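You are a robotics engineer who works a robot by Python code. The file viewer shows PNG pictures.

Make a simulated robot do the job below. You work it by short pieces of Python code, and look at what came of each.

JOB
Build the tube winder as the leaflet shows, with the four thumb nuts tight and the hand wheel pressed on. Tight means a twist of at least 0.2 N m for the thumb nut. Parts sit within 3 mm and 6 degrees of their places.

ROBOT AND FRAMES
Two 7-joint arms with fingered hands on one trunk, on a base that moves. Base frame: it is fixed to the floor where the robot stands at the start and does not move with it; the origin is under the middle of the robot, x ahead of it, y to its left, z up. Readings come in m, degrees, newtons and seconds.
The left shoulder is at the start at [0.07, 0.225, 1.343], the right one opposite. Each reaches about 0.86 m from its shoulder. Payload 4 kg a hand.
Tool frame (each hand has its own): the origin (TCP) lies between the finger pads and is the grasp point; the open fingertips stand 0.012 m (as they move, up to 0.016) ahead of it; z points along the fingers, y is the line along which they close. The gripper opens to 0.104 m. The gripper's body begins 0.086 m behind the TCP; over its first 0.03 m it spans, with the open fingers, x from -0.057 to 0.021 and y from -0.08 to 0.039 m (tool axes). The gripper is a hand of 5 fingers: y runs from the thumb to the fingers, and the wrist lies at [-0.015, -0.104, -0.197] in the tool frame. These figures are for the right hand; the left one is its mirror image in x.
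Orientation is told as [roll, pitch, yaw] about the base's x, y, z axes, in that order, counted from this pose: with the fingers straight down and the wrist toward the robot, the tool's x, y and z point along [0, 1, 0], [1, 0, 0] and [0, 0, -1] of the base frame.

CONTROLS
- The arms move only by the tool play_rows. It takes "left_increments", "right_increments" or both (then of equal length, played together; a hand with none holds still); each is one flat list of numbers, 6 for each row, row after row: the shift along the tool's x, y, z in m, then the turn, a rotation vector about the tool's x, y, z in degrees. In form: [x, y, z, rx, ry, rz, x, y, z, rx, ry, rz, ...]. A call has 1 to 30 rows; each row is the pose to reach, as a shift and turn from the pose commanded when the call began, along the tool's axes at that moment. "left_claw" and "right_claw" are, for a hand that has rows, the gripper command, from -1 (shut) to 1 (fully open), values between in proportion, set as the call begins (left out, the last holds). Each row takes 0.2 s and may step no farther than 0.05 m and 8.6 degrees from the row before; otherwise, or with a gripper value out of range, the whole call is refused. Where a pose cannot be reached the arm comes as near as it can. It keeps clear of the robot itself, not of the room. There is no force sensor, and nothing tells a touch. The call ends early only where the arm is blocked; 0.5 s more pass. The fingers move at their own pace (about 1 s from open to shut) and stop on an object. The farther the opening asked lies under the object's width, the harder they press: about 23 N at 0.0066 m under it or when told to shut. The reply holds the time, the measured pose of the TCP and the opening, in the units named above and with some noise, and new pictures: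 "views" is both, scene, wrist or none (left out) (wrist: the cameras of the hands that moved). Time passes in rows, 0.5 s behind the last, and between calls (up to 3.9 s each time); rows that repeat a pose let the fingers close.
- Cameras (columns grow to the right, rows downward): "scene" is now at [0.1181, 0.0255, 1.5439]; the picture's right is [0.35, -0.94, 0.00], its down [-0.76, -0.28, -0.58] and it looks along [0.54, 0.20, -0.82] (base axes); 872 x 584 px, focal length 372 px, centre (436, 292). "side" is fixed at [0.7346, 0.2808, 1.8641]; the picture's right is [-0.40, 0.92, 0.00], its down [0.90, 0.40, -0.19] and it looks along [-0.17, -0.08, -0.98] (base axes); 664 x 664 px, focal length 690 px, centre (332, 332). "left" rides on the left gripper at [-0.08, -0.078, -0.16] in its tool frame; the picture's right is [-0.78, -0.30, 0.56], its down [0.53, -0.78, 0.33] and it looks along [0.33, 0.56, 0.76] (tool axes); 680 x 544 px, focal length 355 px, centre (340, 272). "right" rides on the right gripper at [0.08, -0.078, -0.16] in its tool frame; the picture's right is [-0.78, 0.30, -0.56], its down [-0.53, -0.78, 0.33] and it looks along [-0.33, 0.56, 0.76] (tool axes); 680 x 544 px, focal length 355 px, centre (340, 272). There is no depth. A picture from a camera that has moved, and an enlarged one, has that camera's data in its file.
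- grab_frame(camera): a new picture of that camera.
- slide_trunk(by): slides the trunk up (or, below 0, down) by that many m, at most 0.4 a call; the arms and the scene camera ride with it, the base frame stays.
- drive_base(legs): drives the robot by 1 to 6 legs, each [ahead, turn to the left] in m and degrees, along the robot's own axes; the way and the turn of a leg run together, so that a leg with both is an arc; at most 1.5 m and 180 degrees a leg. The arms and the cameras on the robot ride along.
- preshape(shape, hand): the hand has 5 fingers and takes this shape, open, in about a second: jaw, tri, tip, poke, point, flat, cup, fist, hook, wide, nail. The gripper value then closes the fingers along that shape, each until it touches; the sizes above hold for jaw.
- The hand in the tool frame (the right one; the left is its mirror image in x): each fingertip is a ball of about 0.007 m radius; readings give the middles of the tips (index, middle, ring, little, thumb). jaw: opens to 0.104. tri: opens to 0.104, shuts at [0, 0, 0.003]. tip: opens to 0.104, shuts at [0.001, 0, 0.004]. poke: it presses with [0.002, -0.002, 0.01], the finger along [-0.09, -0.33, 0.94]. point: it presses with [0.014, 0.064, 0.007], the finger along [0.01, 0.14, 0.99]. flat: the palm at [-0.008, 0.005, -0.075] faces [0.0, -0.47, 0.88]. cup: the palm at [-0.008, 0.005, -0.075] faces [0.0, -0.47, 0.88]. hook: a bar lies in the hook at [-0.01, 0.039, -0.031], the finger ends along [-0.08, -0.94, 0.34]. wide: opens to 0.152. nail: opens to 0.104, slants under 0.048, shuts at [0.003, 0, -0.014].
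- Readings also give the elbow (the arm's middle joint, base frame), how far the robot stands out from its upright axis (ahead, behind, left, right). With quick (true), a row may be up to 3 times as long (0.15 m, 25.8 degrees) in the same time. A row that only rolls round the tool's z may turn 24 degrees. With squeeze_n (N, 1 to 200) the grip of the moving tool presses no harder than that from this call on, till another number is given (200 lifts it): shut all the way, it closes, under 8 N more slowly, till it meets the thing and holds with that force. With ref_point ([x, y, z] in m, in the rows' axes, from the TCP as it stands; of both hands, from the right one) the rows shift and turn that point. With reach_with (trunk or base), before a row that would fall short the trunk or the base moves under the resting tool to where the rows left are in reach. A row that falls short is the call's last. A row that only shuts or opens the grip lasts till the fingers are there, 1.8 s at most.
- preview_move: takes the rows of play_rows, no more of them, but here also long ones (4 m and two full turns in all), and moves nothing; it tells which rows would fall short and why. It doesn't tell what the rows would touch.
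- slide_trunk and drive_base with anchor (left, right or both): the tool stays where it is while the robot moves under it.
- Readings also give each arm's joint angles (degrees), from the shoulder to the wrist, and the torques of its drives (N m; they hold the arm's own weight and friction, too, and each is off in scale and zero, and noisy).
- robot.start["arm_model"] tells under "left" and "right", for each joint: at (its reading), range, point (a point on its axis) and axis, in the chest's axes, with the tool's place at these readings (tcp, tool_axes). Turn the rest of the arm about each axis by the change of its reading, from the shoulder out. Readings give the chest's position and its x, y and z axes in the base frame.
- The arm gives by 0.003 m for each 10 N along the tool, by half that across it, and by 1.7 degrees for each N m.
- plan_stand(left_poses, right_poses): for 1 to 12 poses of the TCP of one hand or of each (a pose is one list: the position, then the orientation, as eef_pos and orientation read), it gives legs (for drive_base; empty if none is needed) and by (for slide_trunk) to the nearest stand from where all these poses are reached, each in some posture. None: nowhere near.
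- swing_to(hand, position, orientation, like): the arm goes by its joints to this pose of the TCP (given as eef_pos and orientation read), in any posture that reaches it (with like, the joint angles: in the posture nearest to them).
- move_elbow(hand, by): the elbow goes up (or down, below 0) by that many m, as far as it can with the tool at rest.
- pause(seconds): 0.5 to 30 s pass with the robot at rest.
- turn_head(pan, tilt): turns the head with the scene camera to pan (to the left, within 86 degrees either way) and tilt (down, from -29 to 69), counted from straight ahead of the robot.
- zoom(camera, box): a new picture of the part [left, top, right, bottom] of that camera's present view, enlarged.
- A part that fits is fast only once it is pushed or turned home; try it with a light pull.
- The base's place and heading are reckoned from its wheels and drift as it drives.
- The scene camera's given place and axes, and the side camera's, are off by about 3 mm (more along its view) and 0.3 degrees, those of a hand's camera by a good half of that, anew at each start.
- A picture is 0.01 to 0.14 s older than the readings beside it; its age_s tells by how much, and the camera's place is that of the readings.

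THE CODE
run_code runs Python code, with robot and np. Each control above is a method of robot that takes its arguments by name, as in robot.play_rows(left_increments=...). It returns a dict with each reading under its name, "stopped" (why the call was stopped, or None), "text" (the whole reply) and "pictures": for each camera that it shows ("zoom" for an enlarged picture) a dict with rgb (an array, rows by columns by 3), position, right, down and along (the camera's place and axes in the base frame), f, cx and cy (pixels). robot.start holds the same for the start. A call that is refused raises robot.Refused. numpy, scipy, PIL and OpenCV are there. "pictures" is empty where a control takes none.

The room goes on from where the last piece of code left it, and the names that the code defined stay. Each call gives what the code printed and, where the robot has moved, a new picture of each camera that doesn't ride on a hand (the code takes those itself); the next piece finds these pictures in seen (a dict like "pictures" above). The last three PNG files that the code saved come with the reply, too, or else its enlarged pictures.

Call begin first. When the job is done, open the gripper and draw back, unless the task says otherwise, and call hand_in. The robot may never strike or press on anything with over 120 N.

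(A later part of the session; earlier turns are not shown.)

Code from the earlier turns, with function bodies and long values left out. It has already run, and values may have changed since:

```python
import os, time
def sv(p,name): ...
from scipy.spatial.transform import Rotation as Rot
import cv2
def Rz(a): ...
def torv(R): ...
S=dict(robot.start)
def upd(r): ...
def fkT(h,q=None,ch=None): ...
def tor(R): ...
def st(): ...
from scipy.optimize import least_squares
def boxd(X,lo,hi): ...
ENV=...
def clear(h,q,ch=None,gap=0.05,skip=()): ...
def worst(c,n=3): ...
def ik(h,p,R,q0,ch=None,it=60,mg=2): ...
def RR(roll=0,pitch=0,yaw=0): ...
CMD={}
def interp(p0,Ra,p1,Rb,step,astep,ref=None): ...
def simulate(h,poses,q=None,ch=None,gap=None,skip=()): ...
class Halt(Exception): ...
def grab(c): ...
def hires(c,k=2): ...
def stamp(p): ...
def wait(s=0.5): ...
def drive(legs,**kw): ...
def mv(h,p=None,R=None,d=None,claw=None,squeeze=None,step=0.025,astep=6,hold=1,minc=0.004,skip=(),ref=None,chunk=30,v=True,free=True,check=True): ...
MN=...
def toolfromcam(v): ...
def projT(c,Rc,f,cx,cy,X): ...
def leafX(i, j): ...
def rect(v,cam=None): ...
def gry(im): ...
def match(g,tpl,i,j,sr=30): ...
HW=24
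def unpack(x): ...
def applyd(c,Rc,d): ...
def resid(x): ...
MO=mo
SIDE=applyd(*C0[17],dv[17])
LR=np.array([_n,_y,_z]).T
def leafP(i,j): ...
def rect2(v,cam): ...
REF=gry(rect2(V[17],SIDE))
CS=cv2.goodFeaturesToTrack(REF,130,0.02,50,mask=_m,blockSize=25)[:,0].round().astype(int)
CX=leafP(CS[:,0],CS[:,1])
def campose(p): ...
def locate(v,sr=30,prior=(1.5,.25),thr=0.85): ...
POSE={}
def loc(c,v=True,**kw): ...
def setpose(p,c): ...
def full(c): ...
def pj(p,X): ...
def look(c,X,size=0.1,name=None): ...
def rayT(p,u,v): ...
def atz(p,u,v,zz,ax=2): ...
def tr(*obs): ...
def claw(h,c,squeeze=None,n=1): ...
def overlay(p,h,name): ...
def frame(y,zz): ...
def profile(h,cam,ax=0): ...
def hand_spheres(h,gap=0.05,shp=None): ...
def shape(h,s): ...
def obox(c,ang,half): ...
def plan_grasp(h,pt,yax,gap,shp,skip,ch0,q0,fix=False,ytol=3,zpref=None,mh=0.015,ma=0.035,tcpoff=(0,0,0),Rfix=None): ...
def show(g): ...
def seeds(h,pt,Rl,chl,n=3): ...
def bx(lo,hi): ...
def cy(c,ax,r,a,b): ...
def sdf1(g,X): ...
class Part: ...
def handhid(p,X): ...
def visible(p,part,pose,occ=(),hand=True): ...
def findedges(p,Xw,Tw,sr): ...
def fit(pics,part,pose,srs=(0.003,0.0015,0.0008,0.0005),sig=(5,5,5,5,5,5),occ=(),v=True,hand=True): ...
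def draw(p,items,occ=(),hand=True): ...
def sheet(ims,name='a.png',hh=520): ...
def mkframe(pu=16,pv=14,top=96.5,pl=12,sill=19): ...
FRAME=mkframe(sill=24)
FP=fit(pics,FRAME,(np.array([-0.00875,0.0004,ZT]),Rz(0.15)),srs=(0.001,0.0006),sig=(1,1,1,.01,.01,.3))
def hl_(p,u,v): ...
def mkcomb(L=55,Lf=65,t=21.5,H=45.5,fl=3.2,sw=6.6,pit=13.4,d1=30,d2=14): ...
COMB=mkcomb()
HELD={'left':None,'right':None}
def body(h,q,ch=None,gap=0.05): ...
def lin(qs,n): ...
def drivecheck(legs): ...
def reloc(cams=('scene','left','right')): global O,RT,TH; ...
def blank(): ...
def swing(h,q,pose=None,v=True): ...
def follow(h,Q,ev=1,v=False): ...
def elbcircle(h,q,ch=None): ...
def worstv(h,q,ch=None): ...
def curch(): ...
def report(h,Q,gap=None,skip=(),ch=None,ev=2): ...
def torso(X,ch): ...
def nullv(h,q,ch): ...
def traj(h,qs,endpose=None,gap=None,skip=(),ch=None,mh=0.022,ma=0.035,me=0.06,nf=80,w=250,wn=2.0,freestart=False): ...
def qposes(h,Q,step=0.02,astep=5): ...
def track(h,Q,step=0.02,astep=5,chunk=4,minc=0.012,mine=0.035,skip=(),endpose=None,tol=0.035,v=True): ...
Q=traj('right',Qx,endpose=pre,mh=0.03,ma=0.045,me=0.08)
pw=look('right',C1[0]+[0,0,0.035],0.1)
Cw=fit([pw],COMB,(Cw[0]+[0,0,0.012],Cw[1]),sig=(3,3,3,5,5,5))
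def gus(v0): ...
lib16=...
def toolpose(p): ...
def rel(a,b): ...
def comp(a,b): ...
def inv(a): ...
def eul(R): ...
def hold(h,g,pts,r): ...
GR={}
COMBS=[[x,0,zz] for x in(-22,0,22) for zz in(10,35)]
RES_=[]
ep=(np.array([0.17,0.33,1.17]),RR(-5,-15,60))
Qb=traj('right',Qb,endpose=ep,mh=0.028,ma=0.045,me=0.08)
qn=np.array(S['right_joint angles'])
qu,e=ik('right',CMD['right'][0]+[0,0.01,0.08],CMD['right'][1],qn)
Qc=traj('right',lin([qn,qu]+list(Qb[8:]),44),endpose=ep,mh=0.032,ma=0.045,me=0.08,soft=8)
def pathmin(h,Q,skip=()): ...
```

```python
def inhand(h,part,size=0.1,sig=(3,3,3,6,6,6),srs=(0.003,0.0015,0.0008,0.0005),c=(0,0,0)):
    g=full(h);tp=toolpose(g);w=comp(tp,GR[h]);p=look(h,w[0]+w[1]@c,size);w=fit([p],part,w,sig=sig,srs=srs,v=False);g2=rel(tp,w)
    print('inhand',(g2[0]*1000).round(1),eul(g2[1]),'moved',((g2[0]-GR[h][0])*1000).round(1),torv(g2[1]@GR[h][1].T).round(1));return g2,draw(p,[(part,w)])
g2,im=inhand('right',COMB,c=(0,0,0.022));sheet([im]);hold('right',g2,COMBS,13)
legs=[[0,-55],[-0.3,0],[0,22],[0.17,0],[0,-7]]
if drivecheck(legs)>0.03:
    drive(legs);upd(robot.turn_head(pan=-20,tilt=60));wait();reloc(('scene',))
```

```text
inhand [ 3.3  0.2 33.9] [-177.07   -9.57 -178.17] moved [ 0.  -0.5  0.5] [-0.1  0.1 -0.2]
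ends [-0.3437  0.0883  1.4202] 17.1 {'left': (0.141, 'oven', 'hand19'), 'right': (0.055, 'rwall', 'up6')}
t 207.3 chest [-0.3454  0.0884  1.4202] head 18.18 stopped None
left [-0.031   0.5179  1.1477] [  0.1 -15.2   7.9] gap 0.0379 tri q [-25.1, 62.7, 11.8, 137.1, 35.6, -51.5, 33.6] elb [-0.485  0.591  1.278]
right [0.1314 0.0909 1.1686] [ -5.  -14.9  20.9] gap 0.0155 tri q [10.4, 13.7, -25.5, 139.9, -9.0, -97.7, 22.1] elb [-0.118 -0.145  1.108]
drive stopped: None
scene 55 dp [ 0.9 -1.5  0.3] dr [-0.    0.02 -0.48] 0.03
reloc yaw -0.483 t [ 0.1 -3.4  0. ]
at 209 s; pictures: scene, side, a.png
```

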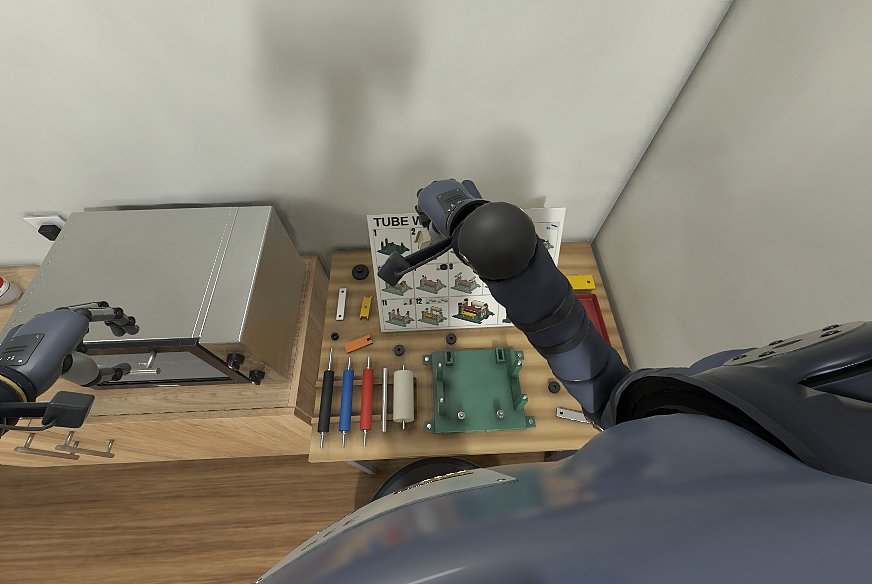

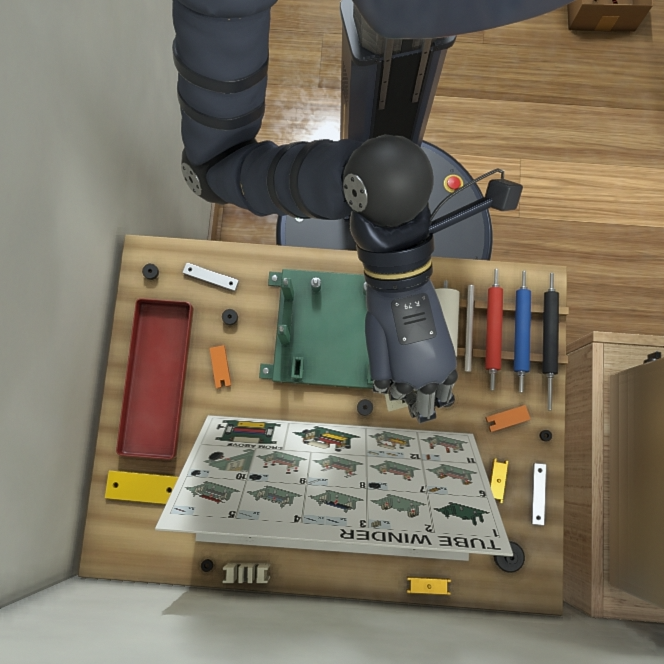

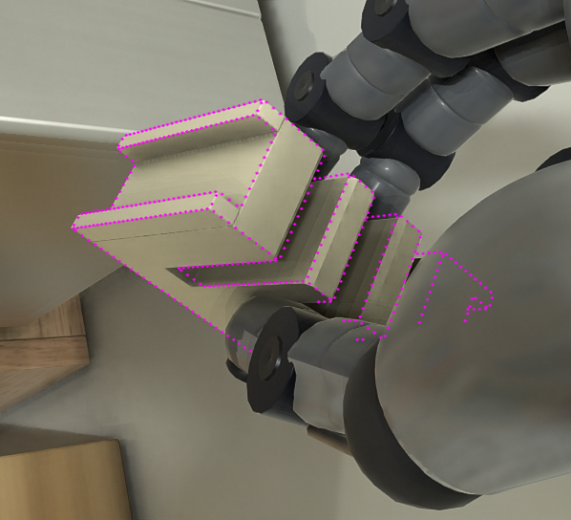

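```python
lib17=r'''
def goto(h,pose,via=(),n=None,qend=None,mh=0.025,ma=0.04,me=0.08,soft=8,skip=(),minc=0.01,step=0.03,astep=7,chunk=8,dry=False,wn=2.0):
    qn=np.array(S[h+'_joint angles'],float);qs=[qn];pv=CMD[h];q=qn
    for nx in list(via)+[pose]:
        for a,b in interp(*pv,*nx,0.04,10):q,e=ik(h,a,b,q);qs.append(q)
        pv=nx
    if qend is not None or e>1e-3:
        if qend is None:
            rng=np.random.default_rng(1);c=[ik(h,*pose,qn+rng.normal(size=7)*30) for k in range(20)];qend=min([a for a in c if a[1]<1e-3],key=lambda a:np.abs(a[0]-qn).sum())[0]
        qs=[qn,ik(h,*pose,qend)[0]]
    L=np.linalg.norm(np.diff(qs,axis=0),axis=1).sum();n=n or int(np.clip(L/7,8,44))
    Q=traj(h,lin(qs,n),endpose=pose,mh=mh,ma=ma,me=me,soft=soft,skip=skip,wn=wn);e,w,q=pathmin(h,Q,skip)
    print('plan',h,'n',n,'cost',round(traj.c),'ik',round(e,4),w[:2],'qend',q.astype(int));goto.Q=Q
    if dry:return Q
    if e>0.002 or w[0][0]<minc:raise Halt('plan not clear')
    track(h,Q,step=step,astep=astep,chunk=chunk,minc=minc*0.7,skip=skip,endpose=pose,v=False);return Q
def partgo(h,pos,R): return comp((np.array(pos,float),R),inv(GR[h]))
'''
exec(lib17)
tp=partgo('right',[-0.005,0.0,0.80],Rz(0));print(tor(tp[1]))
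goto('right',tp,via=[partgo('right',[0.03,0.0,0.92],Rz(0))])
for c in('scene','right'):loc(c)
w0=comp(CMD['right'],GR['right']);pics=[look(c,w0[0]+[0,0,0.02],0.12) for c in('right','scene','side')]
w=fit(pics,COMB,w0,occ=[(FRAME,FP)]);print(w0[0]);sheet([draw(p,[(COMB,w),(FRAME,FP)]) for p in pics])
```

```text
[-9.4715  3.2372 91.8102]
plan right n 20 cost 70 ik 0.0 [(0.02, 'postL', 'hand29'), (0.027, 'plate', 'held')] qend [-23  22 -11 104  46 -54 -75]
loc scene n 114 d [-0.24 -0.07 -0.37 -0.01  0.01  0.01] res 0.03
loc right n 8 d [-0.94 -1.21 -0.84  0.23  0.03  0.06] res 0.13
fit [ -7.2   0.7 802.3] rot [ 3.67 -0.96  1.24] | n,inl [(221, 0.5), (60, 0.6), (1, 1.0)]
[-0.0049 -0.0003  0.8001]
at 216 s; pictures: scene, side, a.png
```

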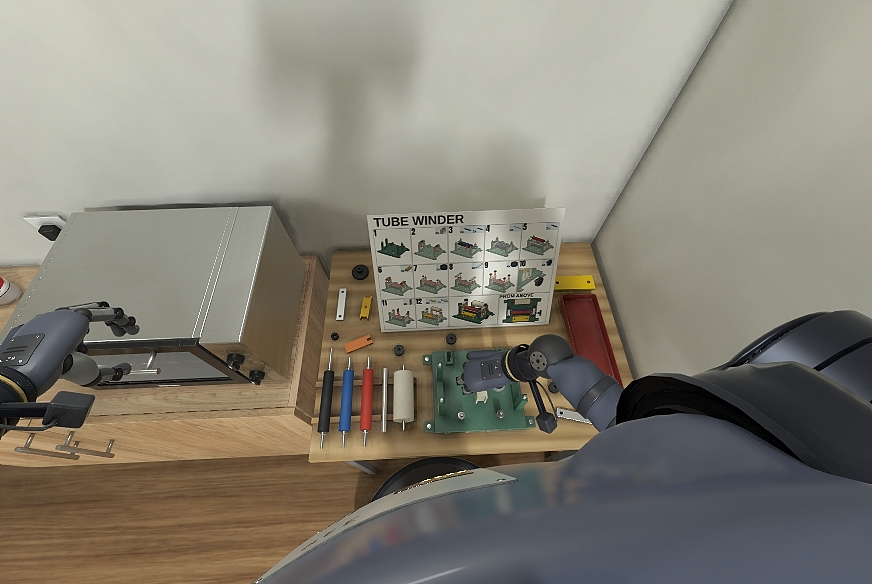

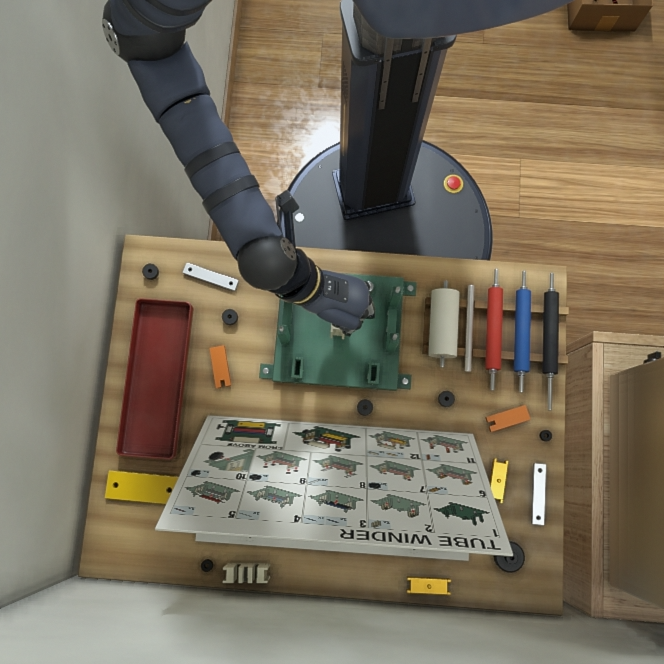

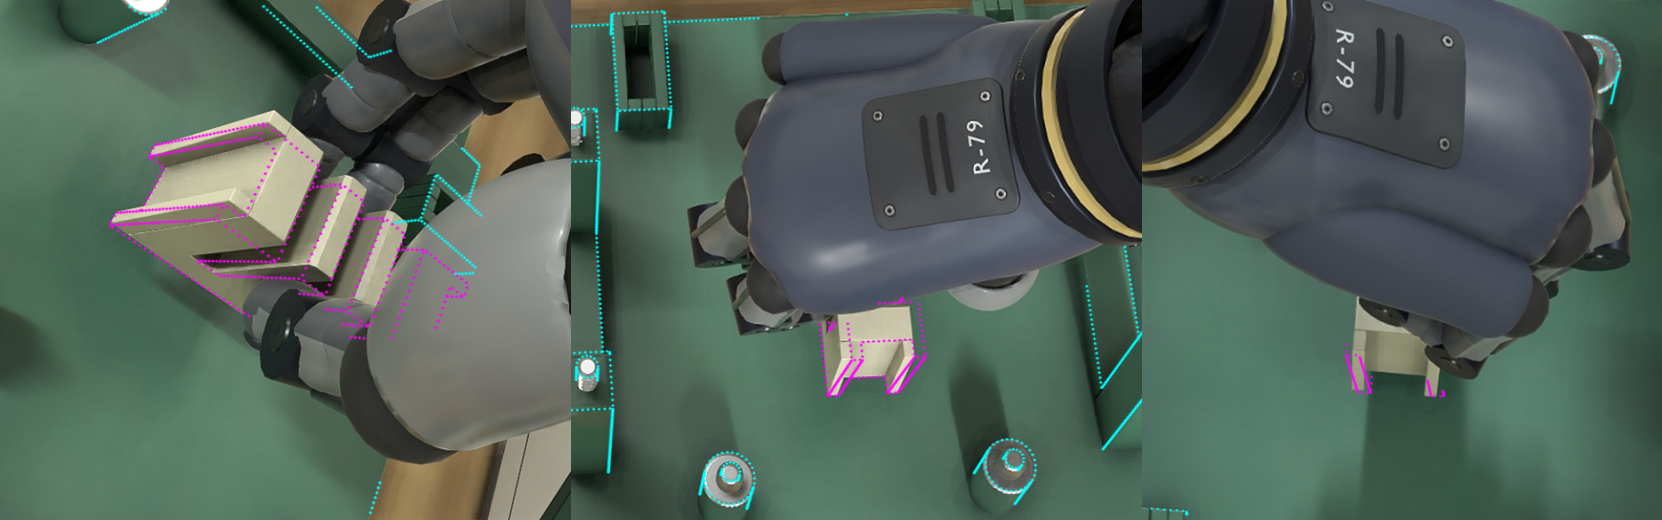

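```python
lib18=r'''
def gmaps(p,sg):
    k=('gm',round(sg,1))
    if k not in p:
        g=np.sqrt(p['rgb'].astype('f4')+8)*16;g=cv2.GaussianBlur(g,(0,0),1.0);gx=cv2.Sobel(g,cv2.CV_32F,1,0)/8;gy=cv2.Sobel(g,cv2.CV_32F,0,1)/8
        xx=(gx*gx).sum(2);yy=(gy*gy).sum(2);xy=(gx*gy).sum(2);m=np.sqrt(xx+yy);w=np.minimum(m/7,1)**1.5/(xx+yy+1e-6)
        A=np.stack([(xx-yy)*w,2*xy*w,(xx+yy)*w],-1)
        p[k]=cv2.GaussianBlur(A,(0,0),sg)*max(1,sg/1.6) if sg>0.3 else A
    return p[k]
def scorer(pics,part,pose,occ=(),hand=True,nmax=260):
    D=[];rng=np.random.default_rng(0)
    for p in pics:
        X,Tn=visible(p,part,pose,occ,hand)
        if len(X)<8:continue
        k=rng.permutation(len(X))[:nmax];D.append((p,X[k],Tn[k],p['f']/((pose[0]-p['T'][0])@p['T'][1][:,2])))
    def sc(ts,Rs,blur):
        tot=0;n=0
        for p,X,Tn,s in D:
            Xw=ts[:,None]+np.einsum('kij,nj->kni',Rs,X);uv=pj(p,Xw);t=pj(p,Xw[:1]+Tn@Rs[0].T*1e-4)-uv[:1];a=2*np.arctan2(t[0,:,1],t[0,:,0])
            G=gmaps(p,max(0.6,blur*s));hh,w=G.shape[:2];g=G[np.clip(uv[...,1].astype(int),0,hh-1),np.clip(uv[...,0].astype(int),0,w-1)]
            tot=tot+np.clip(-(g[...,0]*np.cos(a)+g[...,1]*np.sin(a)),-0.1,0.9).sum(1);n+=len(X)
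        return tot/max(n,1)
    return sc
def gfit(pics,part,pose,sig=(2,2,2,3,3,3),occ=(),hand=True,piv=None,v=True,tries=4,srs=(0.0008,0.0005,0.0004)):
    sig=np.array(sig,float);sc=scorer(pics,part,pose,occ,hand);rng=np.random.default_rng(0);piv=part.X.mean(0) if piv is None else np.array(piv)
    def mk(x):
        Rs=Rot.from_rotvec(np.radians(x[:,3:])).as_matrix()@pose[1];return pose[0]+pose[1]@piv+x[:,:3]*1e-3-Rs@piv,Rs
    out=[]
    for k in range(tries):
        mu=np.zeros(6);C=np.diag((sig*(1 if k%2==0 else .5))**2)
        for bl in(0.0012,0.0012,0.0008,0.0008,0.0005,0.0005,0.0003,0.0003,0.00015,0.00015)[(2 if k%2 else 0):]:
            x=rng.multivariate_normal(mu,C,400);x[0]=mu;s=sc(*mk(x),bl)-0.004*((x/sig)**2).sum(1);e=x[np.argsort(-s)[:30]];C=0.7*np.cov(e.T)+0.15*C+0.3*np.outer(e.mean(0)-mu,e.mean(0)-mu);mu=e.mean(0)
        t,R=mk(mu[None]);out.append((float(sc(t,R,0.00015)[0]),t[0],R[0]))
    out.sort(key=lambda a:-a[0]);w=fit(pics,part,out[0][1:],srs=srs,sig=np.minimum(sig,[1,1,1,2,2,2]),occ=occ,hand=hand,v=False)
    if v:print('gfit',(w[0]*1000).round(1),eul(w[1]),'scores',[round(o[0],2) for o in out],'final',round(float(sc(w[0][None],w[1][None],0.00015)[0]),2))
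    return w
'''
exec(lib18)
t0=time.time();tp=toolpose(pics[0]);print('tool cam vs cmd',(tp[0]-CMD['right'][0])*1000,torv(tp[1]@CMD['right'][1].T))
w=gfit(pics,COMB,comp(tp,GR['right']),occ=[(FRAME,FP)]);print(time.time()-t0);g=rel(tp,w);print(g[0],eul(g[1]));sheet([draw(p,[(COMB,w),(FRAME,FP)]) for p in pics])
```

```text
tool cam vs cmd [-2.1646  0.9952  0.9533] [0.2327 0.0641 0.224 ]
gfit [ -7.1  -0.  802.8] [-0.29 -1.34 -0.43] scores [0.72, 0.72, 0.71, 0.71] final 0.69
1.8045485019683838
[ 0.0031 -0.0007  0.0322] [-177.73   -8.21 -177.39]
at 216 s; pictures: a.png
```

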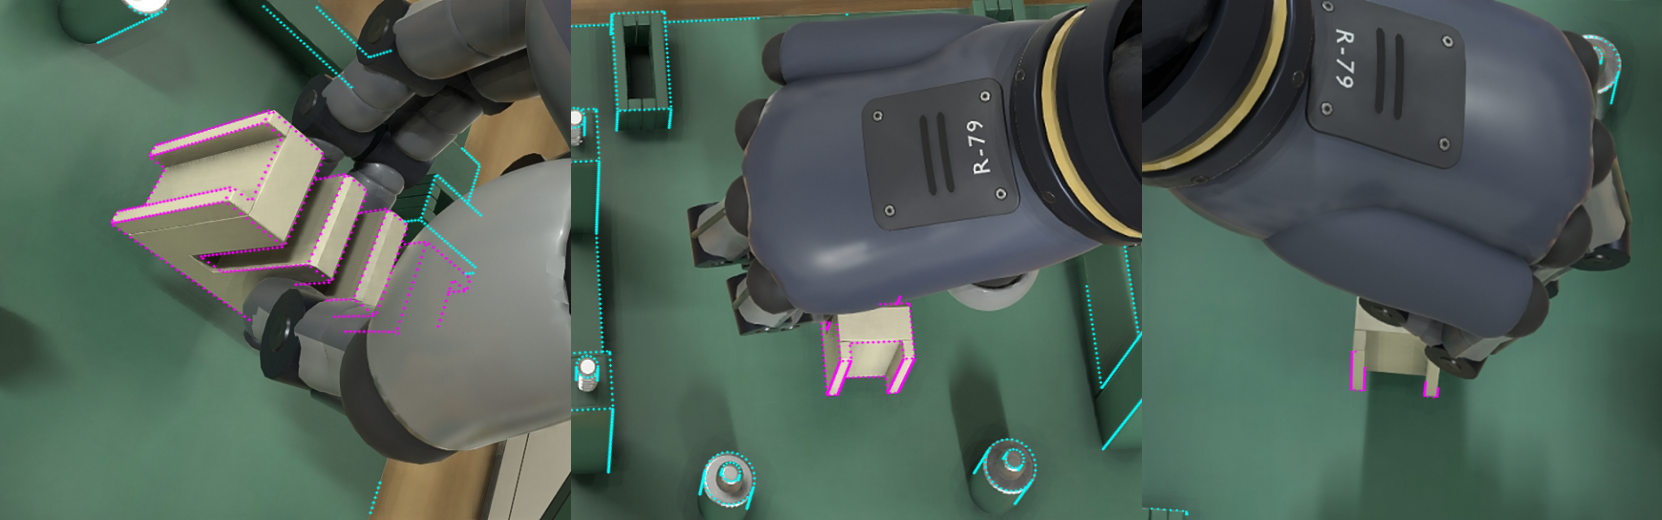

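```python
def servo(h,w,wd,**kw):
    tp=comp(comp(wd,inv(w)),CMD[h]);kw.setdefault('free',False);kw.setdefault('step',0.006);kw.setdefault('astep',2);kw.setdefault('check',False);return mv(h,*tp,**kw)
def g2c(g):return g/0.052-1
servo('right',w,(np.array([-0.005,0,0.776]),Rz(0)))
mv('right',d=[0,0,-0.0058],step=0.002,free=False,check=False)
claw('right',g2c(0.036),n=2);HELD['right']=None
mv('right',d=[0,0,0.075],step=0.012,skip=('postL','postR'))
shape('right','jaw');claw('right',g2c(0.038))
for c in('scene','right'):loc(c)
w=(np.array([-0.005,0,0.770]),Rz(0));pics=[look(c,w[0]+[0,0,0.02],0.1) for c in('right','scene','side')]
w=gfit(pics,COMB,w,sig=(2,2,1,.05,.05,3),occ=[(FRAME,FP)]);sheet([draw(p,[(COMB,w),(FRAME,FP)]) for p in pics]);sv(pics[0],'b.png')
```

```text
right [-0.0044  0.0012  0.8073] [-8.2  2.9 92.4] err [-0.1  0.2 -0.1] [-0.21 -0.26 -0.21] gap 0.0166 q [-21  22 -13  97  48 -51 -78] [(-0.001, 'plate', 'held'), (0.011, 'table', 'held')]
right [-0.0044  0.0012  0.8015] [-8.2  2.9 92.4] err [ 0.1 -0.4  1.3] [-0.21 -0.16  0.08] gap 0.0167 q [-20  22 -13  96  49 -51 -80] [(-0.005, 'plate', 'held'), (0.007, 'table', 'held')]
right [-0.0045  0.001   0.8765] [-8.2  2.9 92.4] err [-0.6 -0.8  0.4] [-0.21 -0.06  0.18] gap 0.0357 q [-24  25 -10 112  46 -60 -70] [(0.061, 'rwall', 'up6'), (0.065, 'pins', 'hand26')]
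loc scene n 114 d [-0.06 -0.09 -0.38 -0.01  0.    0.01] res 0.04
loc right n 12 d [-0.92 -1.06 -0.55  0.32  0.12  0.14] res 0.05
gfit [ -4.5   0.5 771.1] [ 0.   -0.    0.11] scores [0.79, 0.79, 0.79, 0.79] final 0.78
at 225 s; pictures: scene, side, a.png, b.png
```

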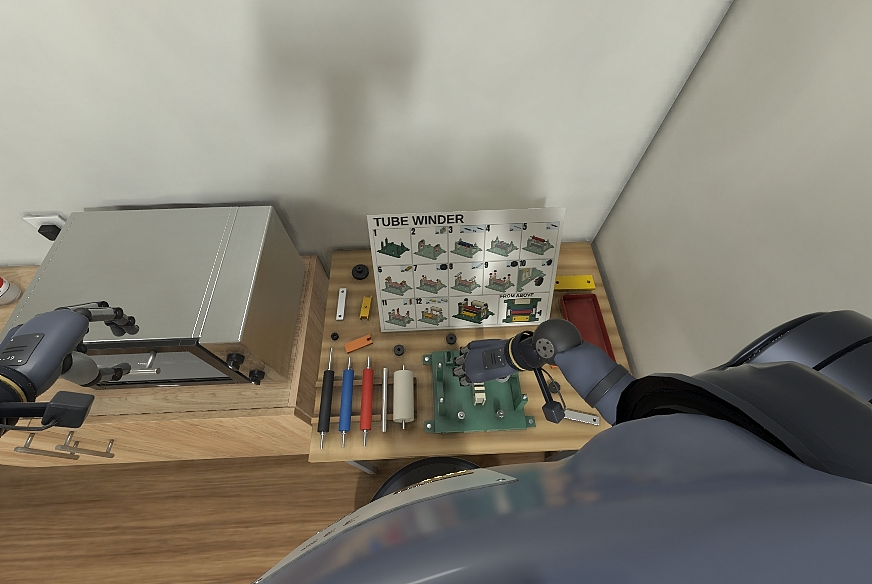

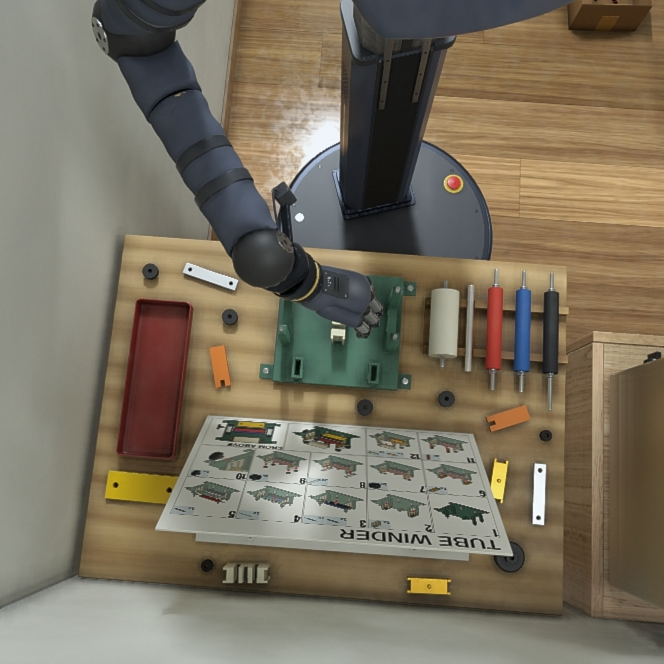

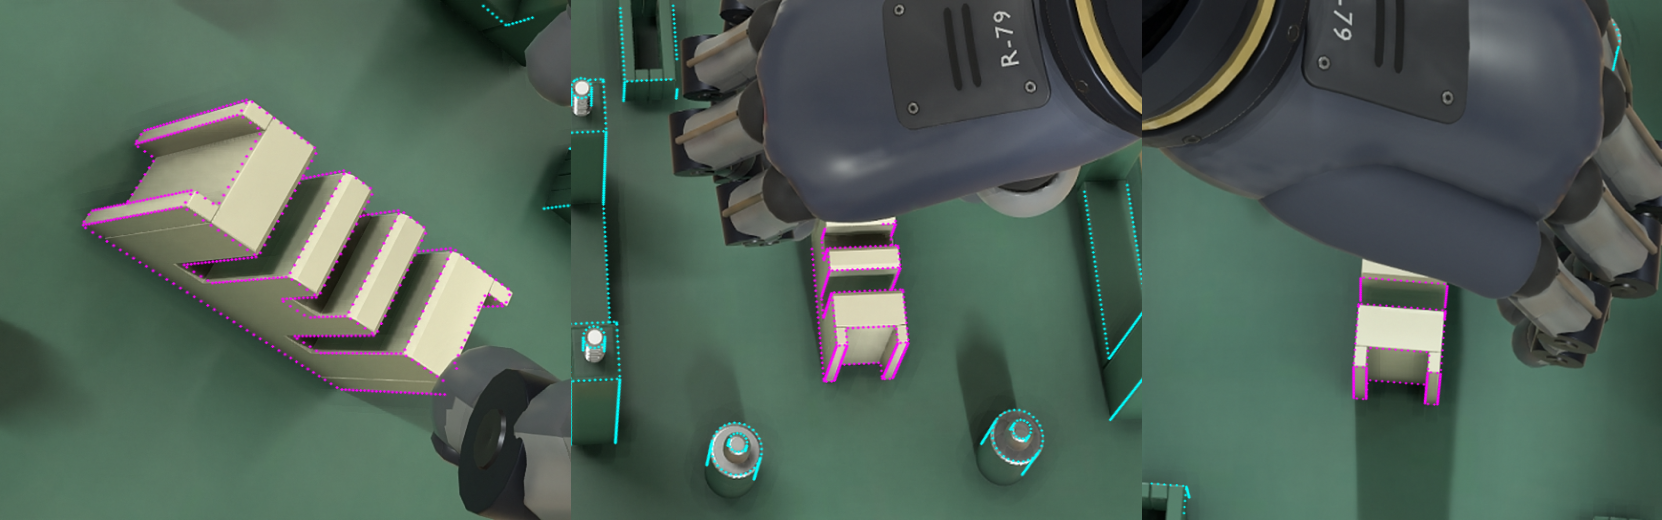

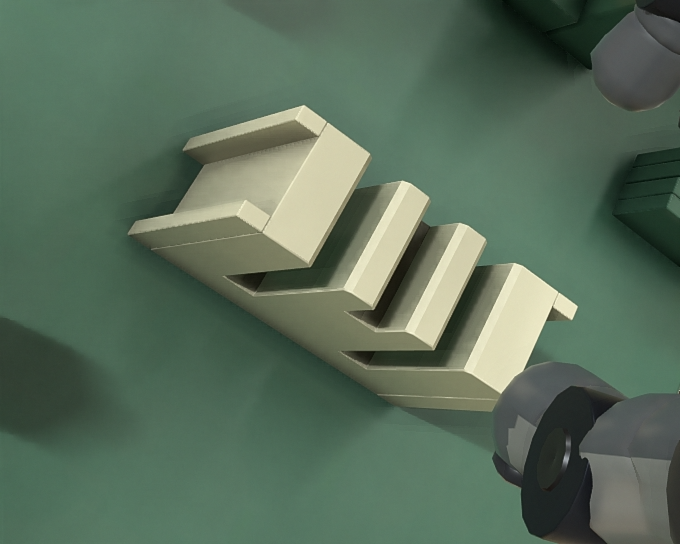

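```python
p=pics[0]
for nm,uv in dict(s1a=(224,276),s1b=(258,294),s2a=(346,311),s2b=(380,330),s3a=(341,352),s3b=(370,366),topL=(262,232),t1=(310,267),t1b=(303,266),t2=(344,289),t2b=(357,295),t3=(374,308),t4=(407,329),t5=(435,348),t6=(464,367),t7=(500,394),botL=(153,249),flb=(128,234),flt=(240,217)).items():
    print(nm,((atz(p,*uv,w[0][1]-0.01075,1)-w[0])*1000).round(1),end='; ')
# hand pose check from the wrist camera
tp=toolpose(p);print('\ntool cam vs cmd',(tp[0]-CMD['right'][0])*1000)
Rg=RR(0,0,90)
mv('right',w[0]+[0.002,0,0.065],Rg,skip=('postL','postR'),step=0.015)
mv('right',w[0]+[0.002,0,0.036],Rg,step=0.01)
print(claw('right',g2c(0.0165),squeeze=200,n=3),S['right_fingertips'])
mv('right',d=[0,0,0.01],step=0.004,free=False)
GR['right']=rel(toolpose(full('right')),(w[0]+[0,0,0.01],w[1]))
def measure(h,part,cams=('scene','side'),size=0.11,sig=(2,2,2,3,3,3),occ=None,name='a.png',guess=None,ctr=None,tries=4):
    occ=[(FRAME,FP)]+PLACED if occ is None else occ
    for c in(h,)+tuple(cams):
        if c!='side':loc(c,v=False)
    tp=toolpose(full(h));w=guess or comp(tp,GR[h]);c0=w[0]+w[1]@(part.X.mean(0) if ctr is None else ctr);pics=[look(c,c0,size) for c in(h,)+tuple(cams)]
    w=gfit(pics,part,w,sig=sig,occ=occ,tries=tries);GR[h]=rel(tp,w);measure.pics=pics
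    if name:sheet([draw(p,[(part,w)]+occ[:1],occ=occ[1:]) for p in pics],name)
    return w
PLACED=[]
w=measure('right',COMB);hold('right',GR['right'],COMBS,13);print(GR['right'][0],eul(GR['right'][1]))
```

```text
s1a [-17.3 -10.8  12.8]; s1b [-10.8 -10.8  15. ]; s2a [ -3.7 -10.8  36.4]; s2b [  2.8 -10.8  38.2]; s3a [ 10.1 -10.8  12.5]; s3b [ 15.4 -10.8  15.3]; topL [-27.6 -10.8  47. ]; t1 [-17.1 -10.8  45.8]; t1b [-17.6 -10.8  44.1]; t2 [-10.2 -10.8  46.1]; t2b [ -8.3 -10.8  47.4]; t3 [ -4.1 -10.7  46.7]; t4 [  2.7 -10.8  47.2]; t5 [  9.1 -10.7  47.1]; t6 [ 15.6 -10.8  47.3]; t7 [ 25.2 -10.8  46. ]; botL [-27.6 -10.8   1.9]; flb [-32.8 -10.8   1.3]; flt [-31.9 -10.8  47.1]; 
tool cam vs cmd [-1.7256  1.3635  0.0742]
right [-0.0024  0.0006  0.8361] [-0. -0. 90.] err [ 0.8  0.5 -0.4] [ 0.1  -0.3   0.14] gap 0.0379 q [-18  24 -11  99  55 -60 -73] [(0.042, 'pins', 'hand26'), (0.053, 'socks', 'hand40')]
right [-0.0025  0.0005  0.8072] [ 0. -0. 90.] err [ 0.4 -0.1  0.8] [0.1  0.2  0.24] gap 0.0379 q [-17  22 -11  92  57 -58 -78] [(0.018, 'postL', 'hand29'), (0.024, 'postR', 'hand15')]
0.0179 [[0.0047, 0.0158, 0.0041], [-0.011, 0.0157, 0.0042], [-0.0285, 0.0152, 0.0013], [-0.0428, 0.0129, -0.0117], [0.0004, -0.0159, 0.0034]]
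right [-0.0025  0.0005  0.8172] [ 0. -0. 90.] err [ 0.2  0.5 -0.1] [0.09 0.08 0.21] gap 0.0185 q [-18  23 -11  95  56 -59 -76] [(0.023, 'postL', 'hand29'), (0.026, 'postR', 'hand15')]
gfit [ -3.3   0.3 782.2] [-0.62 -1.25 -2.64] scores [0.65, 0.65, 0.65, 0.64] final 0.6
[ 0.0001 -0.0023  0.0356] [ 179.14    1.39 -177.12]
at 230 s; pictures: scene, side, a.png
```

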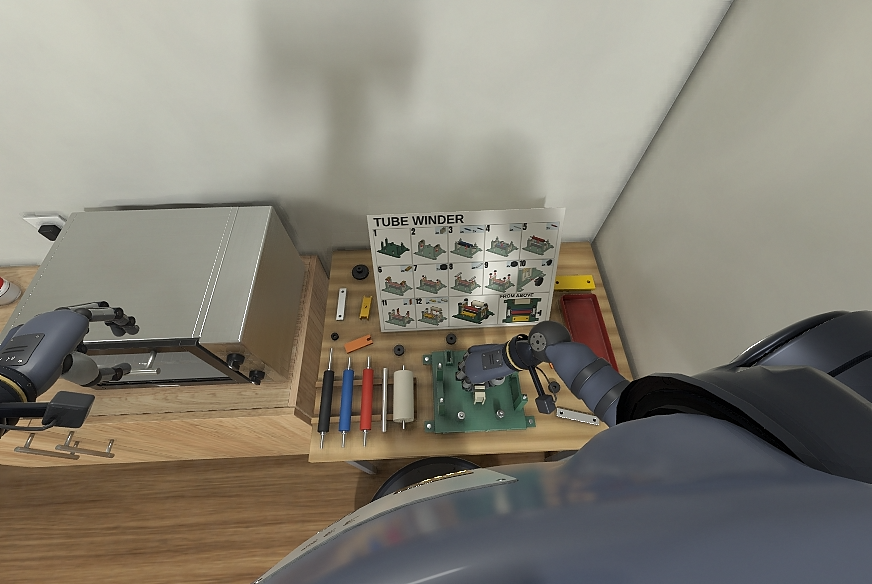

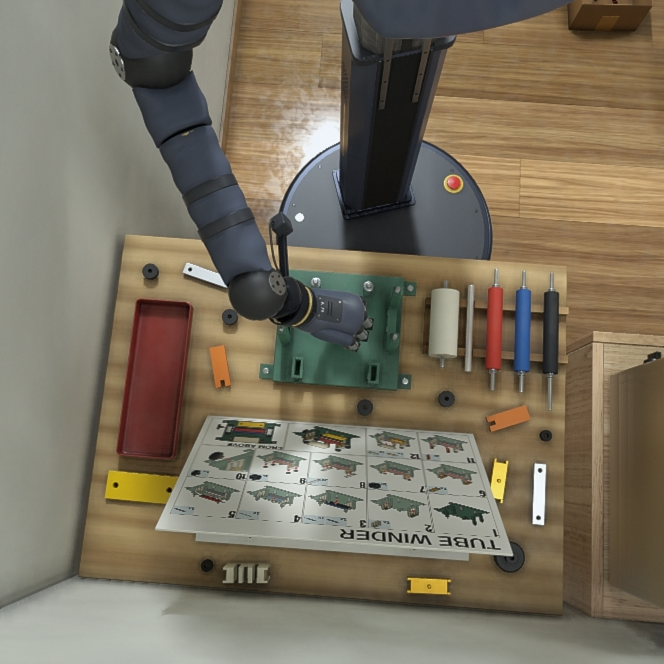

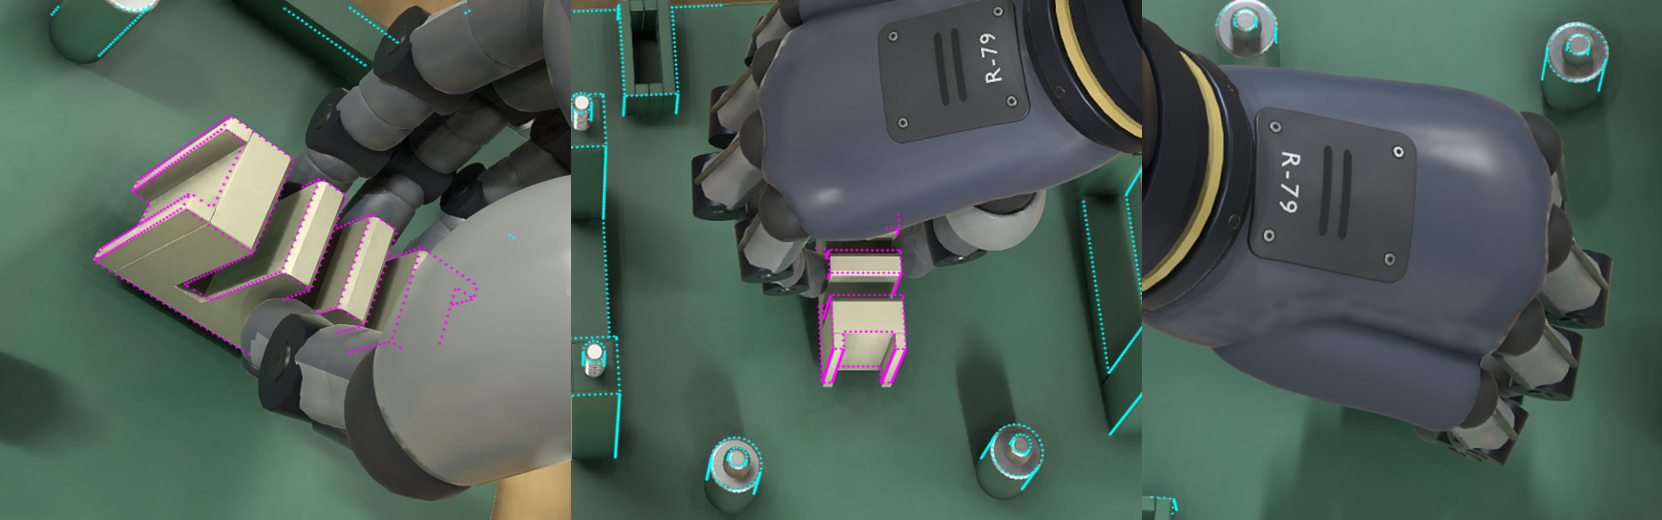

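```python
def viewpose(h,X,R,dist,uv=None):
    uv=uv or ((500,300) if h=='left' else (180,300));d=np.array([(uv[0]-340)/354.8,(uv[1]-272)/354.8,1]);d/=np.linalg.norm(d)
    return np.array(X)-R@(MN[h][0]+MN[h][1]@d*dist),R
def nleaf(h,pose):
    c=comp(pose,MN[h]);uv=projT(*c,354.8,340,272,CX);return int(((uv>10).all(1)&(uv[:,0]<670)&(uv[:,1]<534)).sum())
for o in[(0,-20,-10),(0,-35,-10),(-20,-35,0),(0,-45,-25),(-30,-40,10)]:
    vp=viewpose('left',[-0.009,0.084,0.85],RR(*o),0.27);q,e=ik('left',*vp,S['left_joint angles']);print(o,vp[0].round(3),comp(vp,MN['left'])[0].round(3),nleaf('left',vp),q.round(),round(e,3),worst(clear('left',q,gap=0.038),1))
```

```text
(0, -20, -10) [-0.038  0.164  0.936] [-0.178  0.107  1.059] 102 [-22.  15. -45. 114. -33. -36.  33.] 0.0 [(0.083, 'postL', 'hand26')]
(0, -35, -10) [-0.058  0.168  0.922] [-0.226  0.116  1.008] 113 [-39.   1. -25. 105. -42.   3.  26.] 0.0 [(0.08, 'postL', 'hand26')]
(-20, -35, 0) [-0.054  0.186  0.896] [-0.22   0.165  0.997] 115 [-30.  13. -28.  98. -14.   9.  26.] 0.0 [(0.085, 'postL', 'hand26')]
(0, -45, -25) [-0.045  0.182  0.91 ] [-0.232  0.181  0.968] 115 [-24.  19. -34.  95. -13.  18.  13.] 0.0 [(0.083, 'postL', 'hand26')]
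(-30, -40, 10) [-0.065  0.187  0.878] [-0.239  0.167  0.965] 115 [-31.   9. -25.  86. -10.  27.  26.] 0.0 [(0.084, 'postL', 'hand26')]
at 230 s; pictures: none, as the robot has not moved
```

```python
lib19=r'''
def setother(h):
    o='left' if h=='right' else 'right';Xo,ro,n=body(o,S[o+'_joint angles'],gap=S[o+'_finger_gap']);k=[i for i,a in enumerate(n) if a not in('up0','up1')];Xo=Xo[k];ro=ro[k]
    from scipy.spatial.distance import cdist
    ENV['other']=lambda X:(cdist(X,Xo)-ro).min(1)
_goto,_mv,_track=goto,mv,track
def goto(h,*a,**k):setother(h);return _goto(h,*a,**k)
def mv(h,*a,**k):setother(h);return _mv(h,*a,**k)
def track(h,*a,**k):setother(h);return _track(h,*a,**k)
_dc=drivecheck
def drivecheck(legs):ENV.pop('other',None);return _dc(legs)
ENV['rack']=lambda X:boxd(X,[-0.115,0.145,0.7],[0.11,0.375,0.815])
'''
exec(lib19)
vp=viewpose('left',[-0.009,0.084,0.85],RR(-20,-40,-5),0.33);goto('left',vp)
for c in('left','scene'):loc(c)
pl=look('left',[-0.009,0.084,0.82],0.13);sv(pl,'b.png');pl2=look('left',w[0]+[0,0,0.02],0.1);sv(full('left'),'c.png')
sheet([draw(pl,[(FRAME,FP)]),draw(pl2,[(COMB,w),(FRAME,FP)])],hh=600)
```

```text
plan left n 15 cost 30 ik 0.0 [(0.06, 'oven', 'hand19'), (0.08, 'rack', 'hand19')] qend [-32  28 -34 102  11  18   8]
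loc left n 94 d [-0.05 -0.13 -1.09 -0.05 -0.01  0.03] res 0.04
loc scene n 114 d [-0.09 -0.1  -0.29 -0.01  0.01  0.01] res 0.04
at 236 s; pictures: scene, side, b.png, c.png, a.png
```

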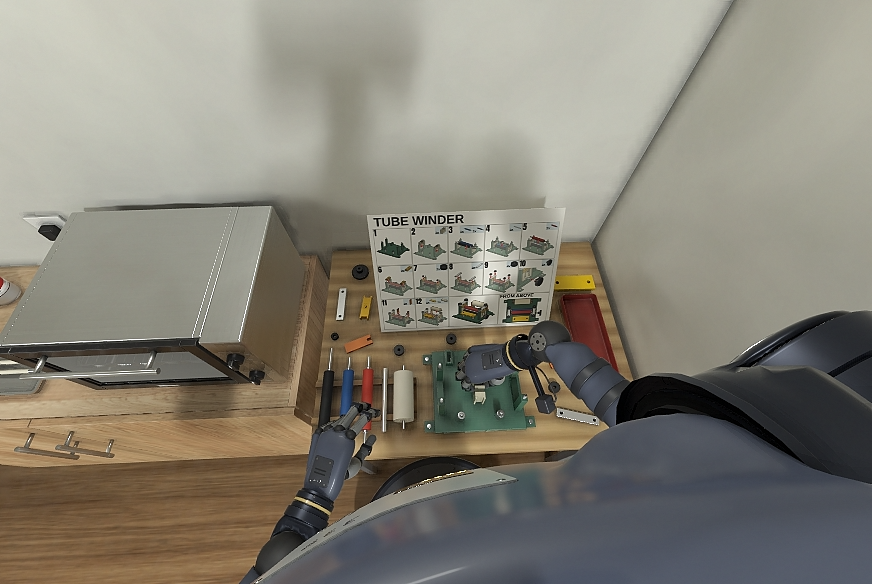

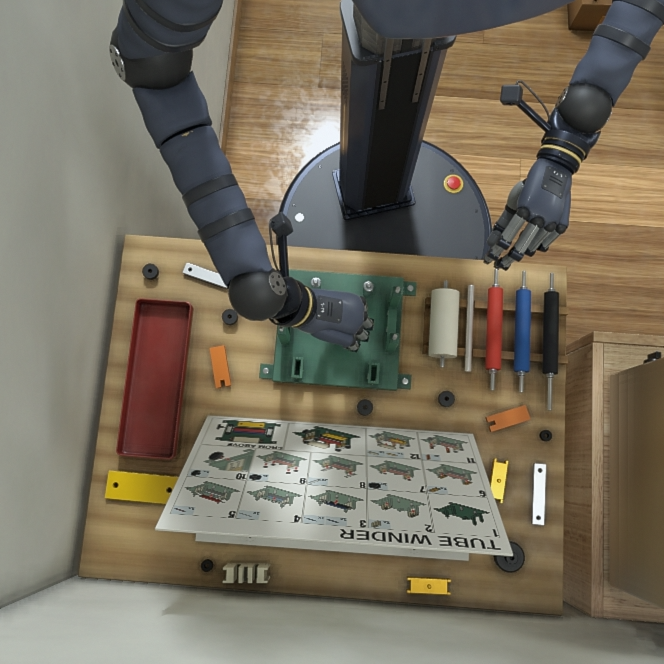

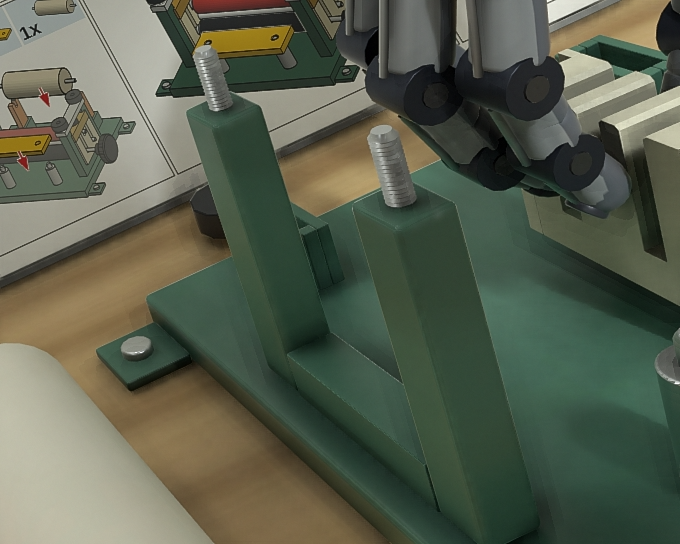

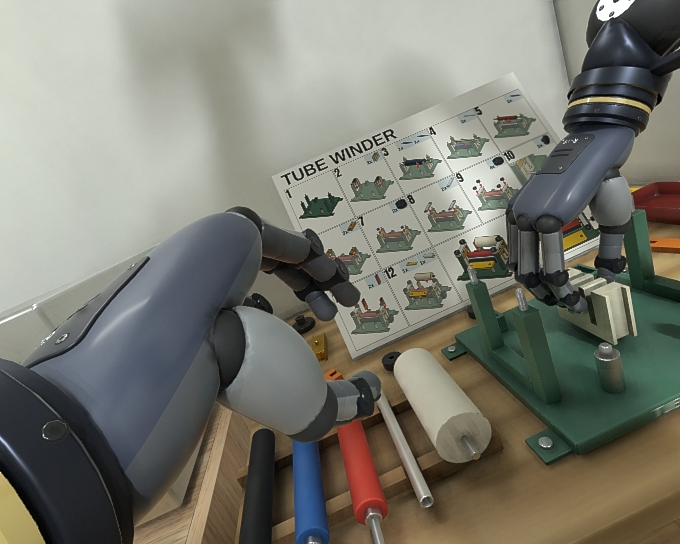

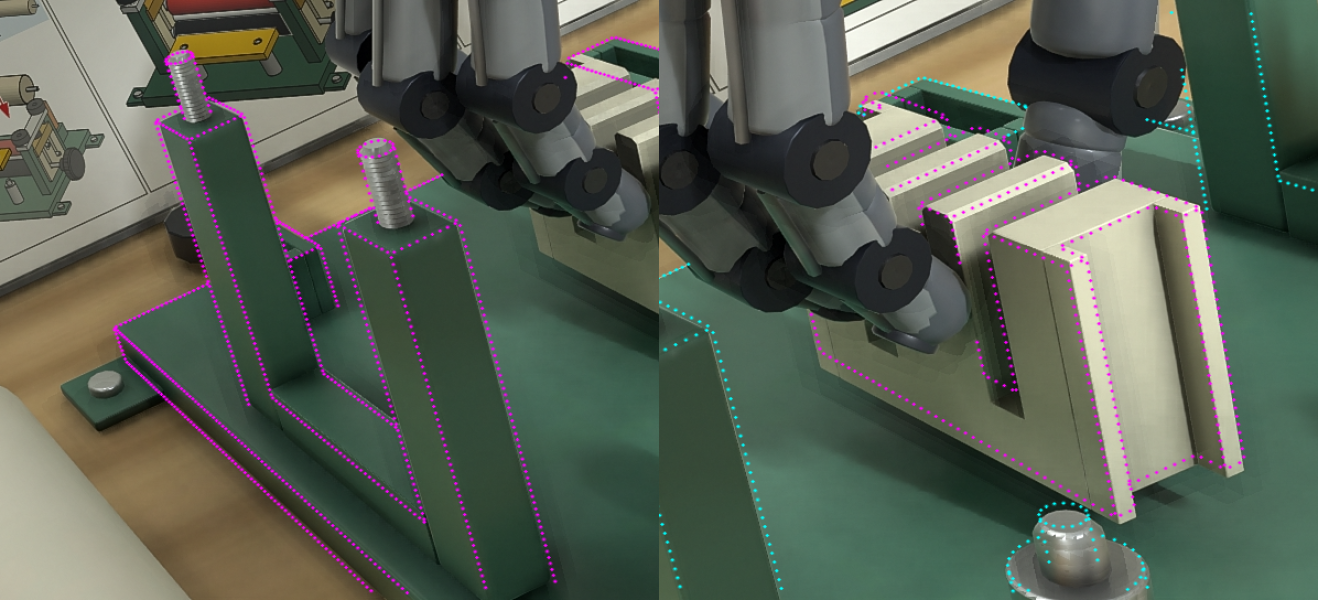

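```python
lib20=r'''
def leafobs(v,cam,sr,thr=0.85):
    g=gry(rect2(v,cam));ob=[];xs=[]
    for (i,j),X in zip(CS,CX):
        m=match(g,REF[j-HW:j+HW+1,i-HW:i+HW+1],i,j,sr)
        if m and m[2]>thr: ob.append(projT(*cam,v['f'],v['cx'],v['cy'],leafP(m[0],m[1])));xs.append(X)
    return np.array(ob).reshape(-1,2),np.array(xs).reshape(-1,3)
def loc(c,v=True,**kw):
    if c=='side':return SIDE
    g=grab(c)
    if c in POSE and np.allclose(POSE[c][0],g['position'],atol=1e-5) and np.allclose(POSE[c][1],g['along'],atol=1e-5) and POSE[c][3]==S['time']:return POSE[c][2]
    p=hires(c,2) if c=='scene' else stamp(dict(g,cam=c))
    cam,n,d,e=locate(p,**kw);ne=0
    if n<45 and c!='scene':
        ob,xs=leafobs(p,cam,8);p2=hires(c,2);c0=campose(p);p2['T']=cam;items=[(FRAME,FP)]+PLACED[:2]
        if len(visible(p2,FRAME,FP,PLACED)[0])>80:
            if n<5:
                w=gfit([p2],FRAME,FP,sig=(1.3,1.3,1.3,.15,.15,.15),occ=PLACED,piv=FP[1].T@(cam[0]-FP[0]),v=False,tries=2);cam=comp(comp(FP,inv(w)),cam);d=np.r_[c0[1].T@(cam[0]-c0[0])*1000,torv(c0[1].T@cam[1])]
            for sr in(0.0015,0.0009,0.0006):
                p2['T']=applyd(*c0,d);X,Tn=visible(p2,FRAME,FP,PLACED);Xw=FP[0]+X@FP[1].T;e_,n_,ok,w_,sc=findedges(p2,Xw,Tn@FP[1].T,sr);Xw,e_,n_,w_=Xw[ok],e_[ok],n_[ok],w_[ok];ne=len(Xw)
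                def f(d):
                    cm=applyd(*c0,d);r=((projT(*cm,p2['f'],p2['cx'],p2['cy'],Xw)-e_)*n_).sum(1)/sc*1000
                    return np.r_[r*np.sqrt(w_/(1+(r/(sr*400))**2))/1.0,((projT(*cm,p['f'],p['cx'],p['cy'],xs)-ob)/0.3).ravel(),d[:3]/1.5,d[3:]/0.25]
                d=least_squares(f,d,loss='soft_l1',f_scale=1.5).x
            cam=applyd(*c0,d)
    POSE[c]=(np.array(p['position']).copy(),np.array(p['along']).copy(),cam,S['time'])
    if v:print('loc',c,'n',n,'edges',ne,'d',d.round(2))
    return cam
def tune(mk,par,steps,sets,rounds=2,sig=(1,1,1,1,1,1)):
    par=dict(par);poses=[s[1] for s in sets]
    def ev(par):
        P=mk(**par);tot=0
        for (pics,_,occ),w in zip(sets,poses):
            sc=scorer(pics,P,w,occ,nmax=2000);tot+=float(sc(w[0][None],w[1][None],0.00025)[0])
        return tot/len(sets)
    for r in range(rounds):
        for k,s in steps.items():
            s=s/(1+r);xs=par[k]+s*np.arange(-2,3);par[k]=round(float(xs[np.argmax([ev({**par,k:x}) for x in xs])]),2)
        P=mk(**par);poses=[fit(s[0],P,w,srs=(0.0008,0.0005),sig=sig,occ=s[2],v=False) for s,w in zip(sets,poses)];print(par,round(ev(par),3))
    return par,poses
'''
exec(lib20);POSE.clear()
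for c in('left','right','scene'):loc(c)
c0=w[0]+[0,0,0.023];pics=[look(c,c0,0.1) for c in('left','right','scene')]
cp=dict(L=55,Lf=65,t=21.5,H=46.5,fl=3.2,sw=6.6,pit=13.4,d1=33.5,d2=10)
w=gfit(pics,mkcomb(**cp),w,occ=[(FRAME,FP)])
cp,(w,)=tune(mkcomb,cp,dict(H=.5,Lf=.4,L=.4,t=.25,fl=.2,d1=.7,d2=.7,sw=.3,pit=.2),[(pics,w,[(FRAME,FP)])],rounds=3)
COMB=mkcomb(**cp);print(w[0],eul(w[1]));sheet([draw(p,[(COMB,w),(FRAME,FP)]) for p in pics])
```

```text
loc left n 94 edges 0 d [-0.05 -0.14 -1.1  -0.05 -0.01  0.03]
loc right n 3 edges 940 d [-0.24 -0.91 -0.65  0.35  0.01  0.03]
loc scene n 114 edges 0 d [-0.09 -0.11 -0.29 -0.01  0.01  0.01]
gfit [ -3.6   0.9 780. ] [ 0.65 -0.2  -1.95] scores [0.68, 0.68, 0.68, 0.68] final 0.66
{'L': 54.6, 'Lf': 64.6, 't': 21.25, 'H': 46.5, 'fl': 3.0, 'sw': 6.9, 'pit': 13.6, 'd1': 34.2, 'd2': 9.3} 0.696
{'L': 54.8, 'Lf': 64.6, 't': 21.25, 'H': 46.25, 'fl': 2.9, 'sw': 6.9, 'pit': 13.6, 'd1': 34.2, 'd2': 10.0} 0.701
{'L': 54.67, 'Lf': 64.6, 't': 21.08, 'H': 46.25, 'fl': 2.83, 'sw': 6.9, 'pit': 13.6, 'd1': 34.2, 'd2': 10.0} 0.7
[-0.0039  0.0012  0.7802] [ 0.79  0.22 -1.61]
at 236 s; pictures: a.png
```

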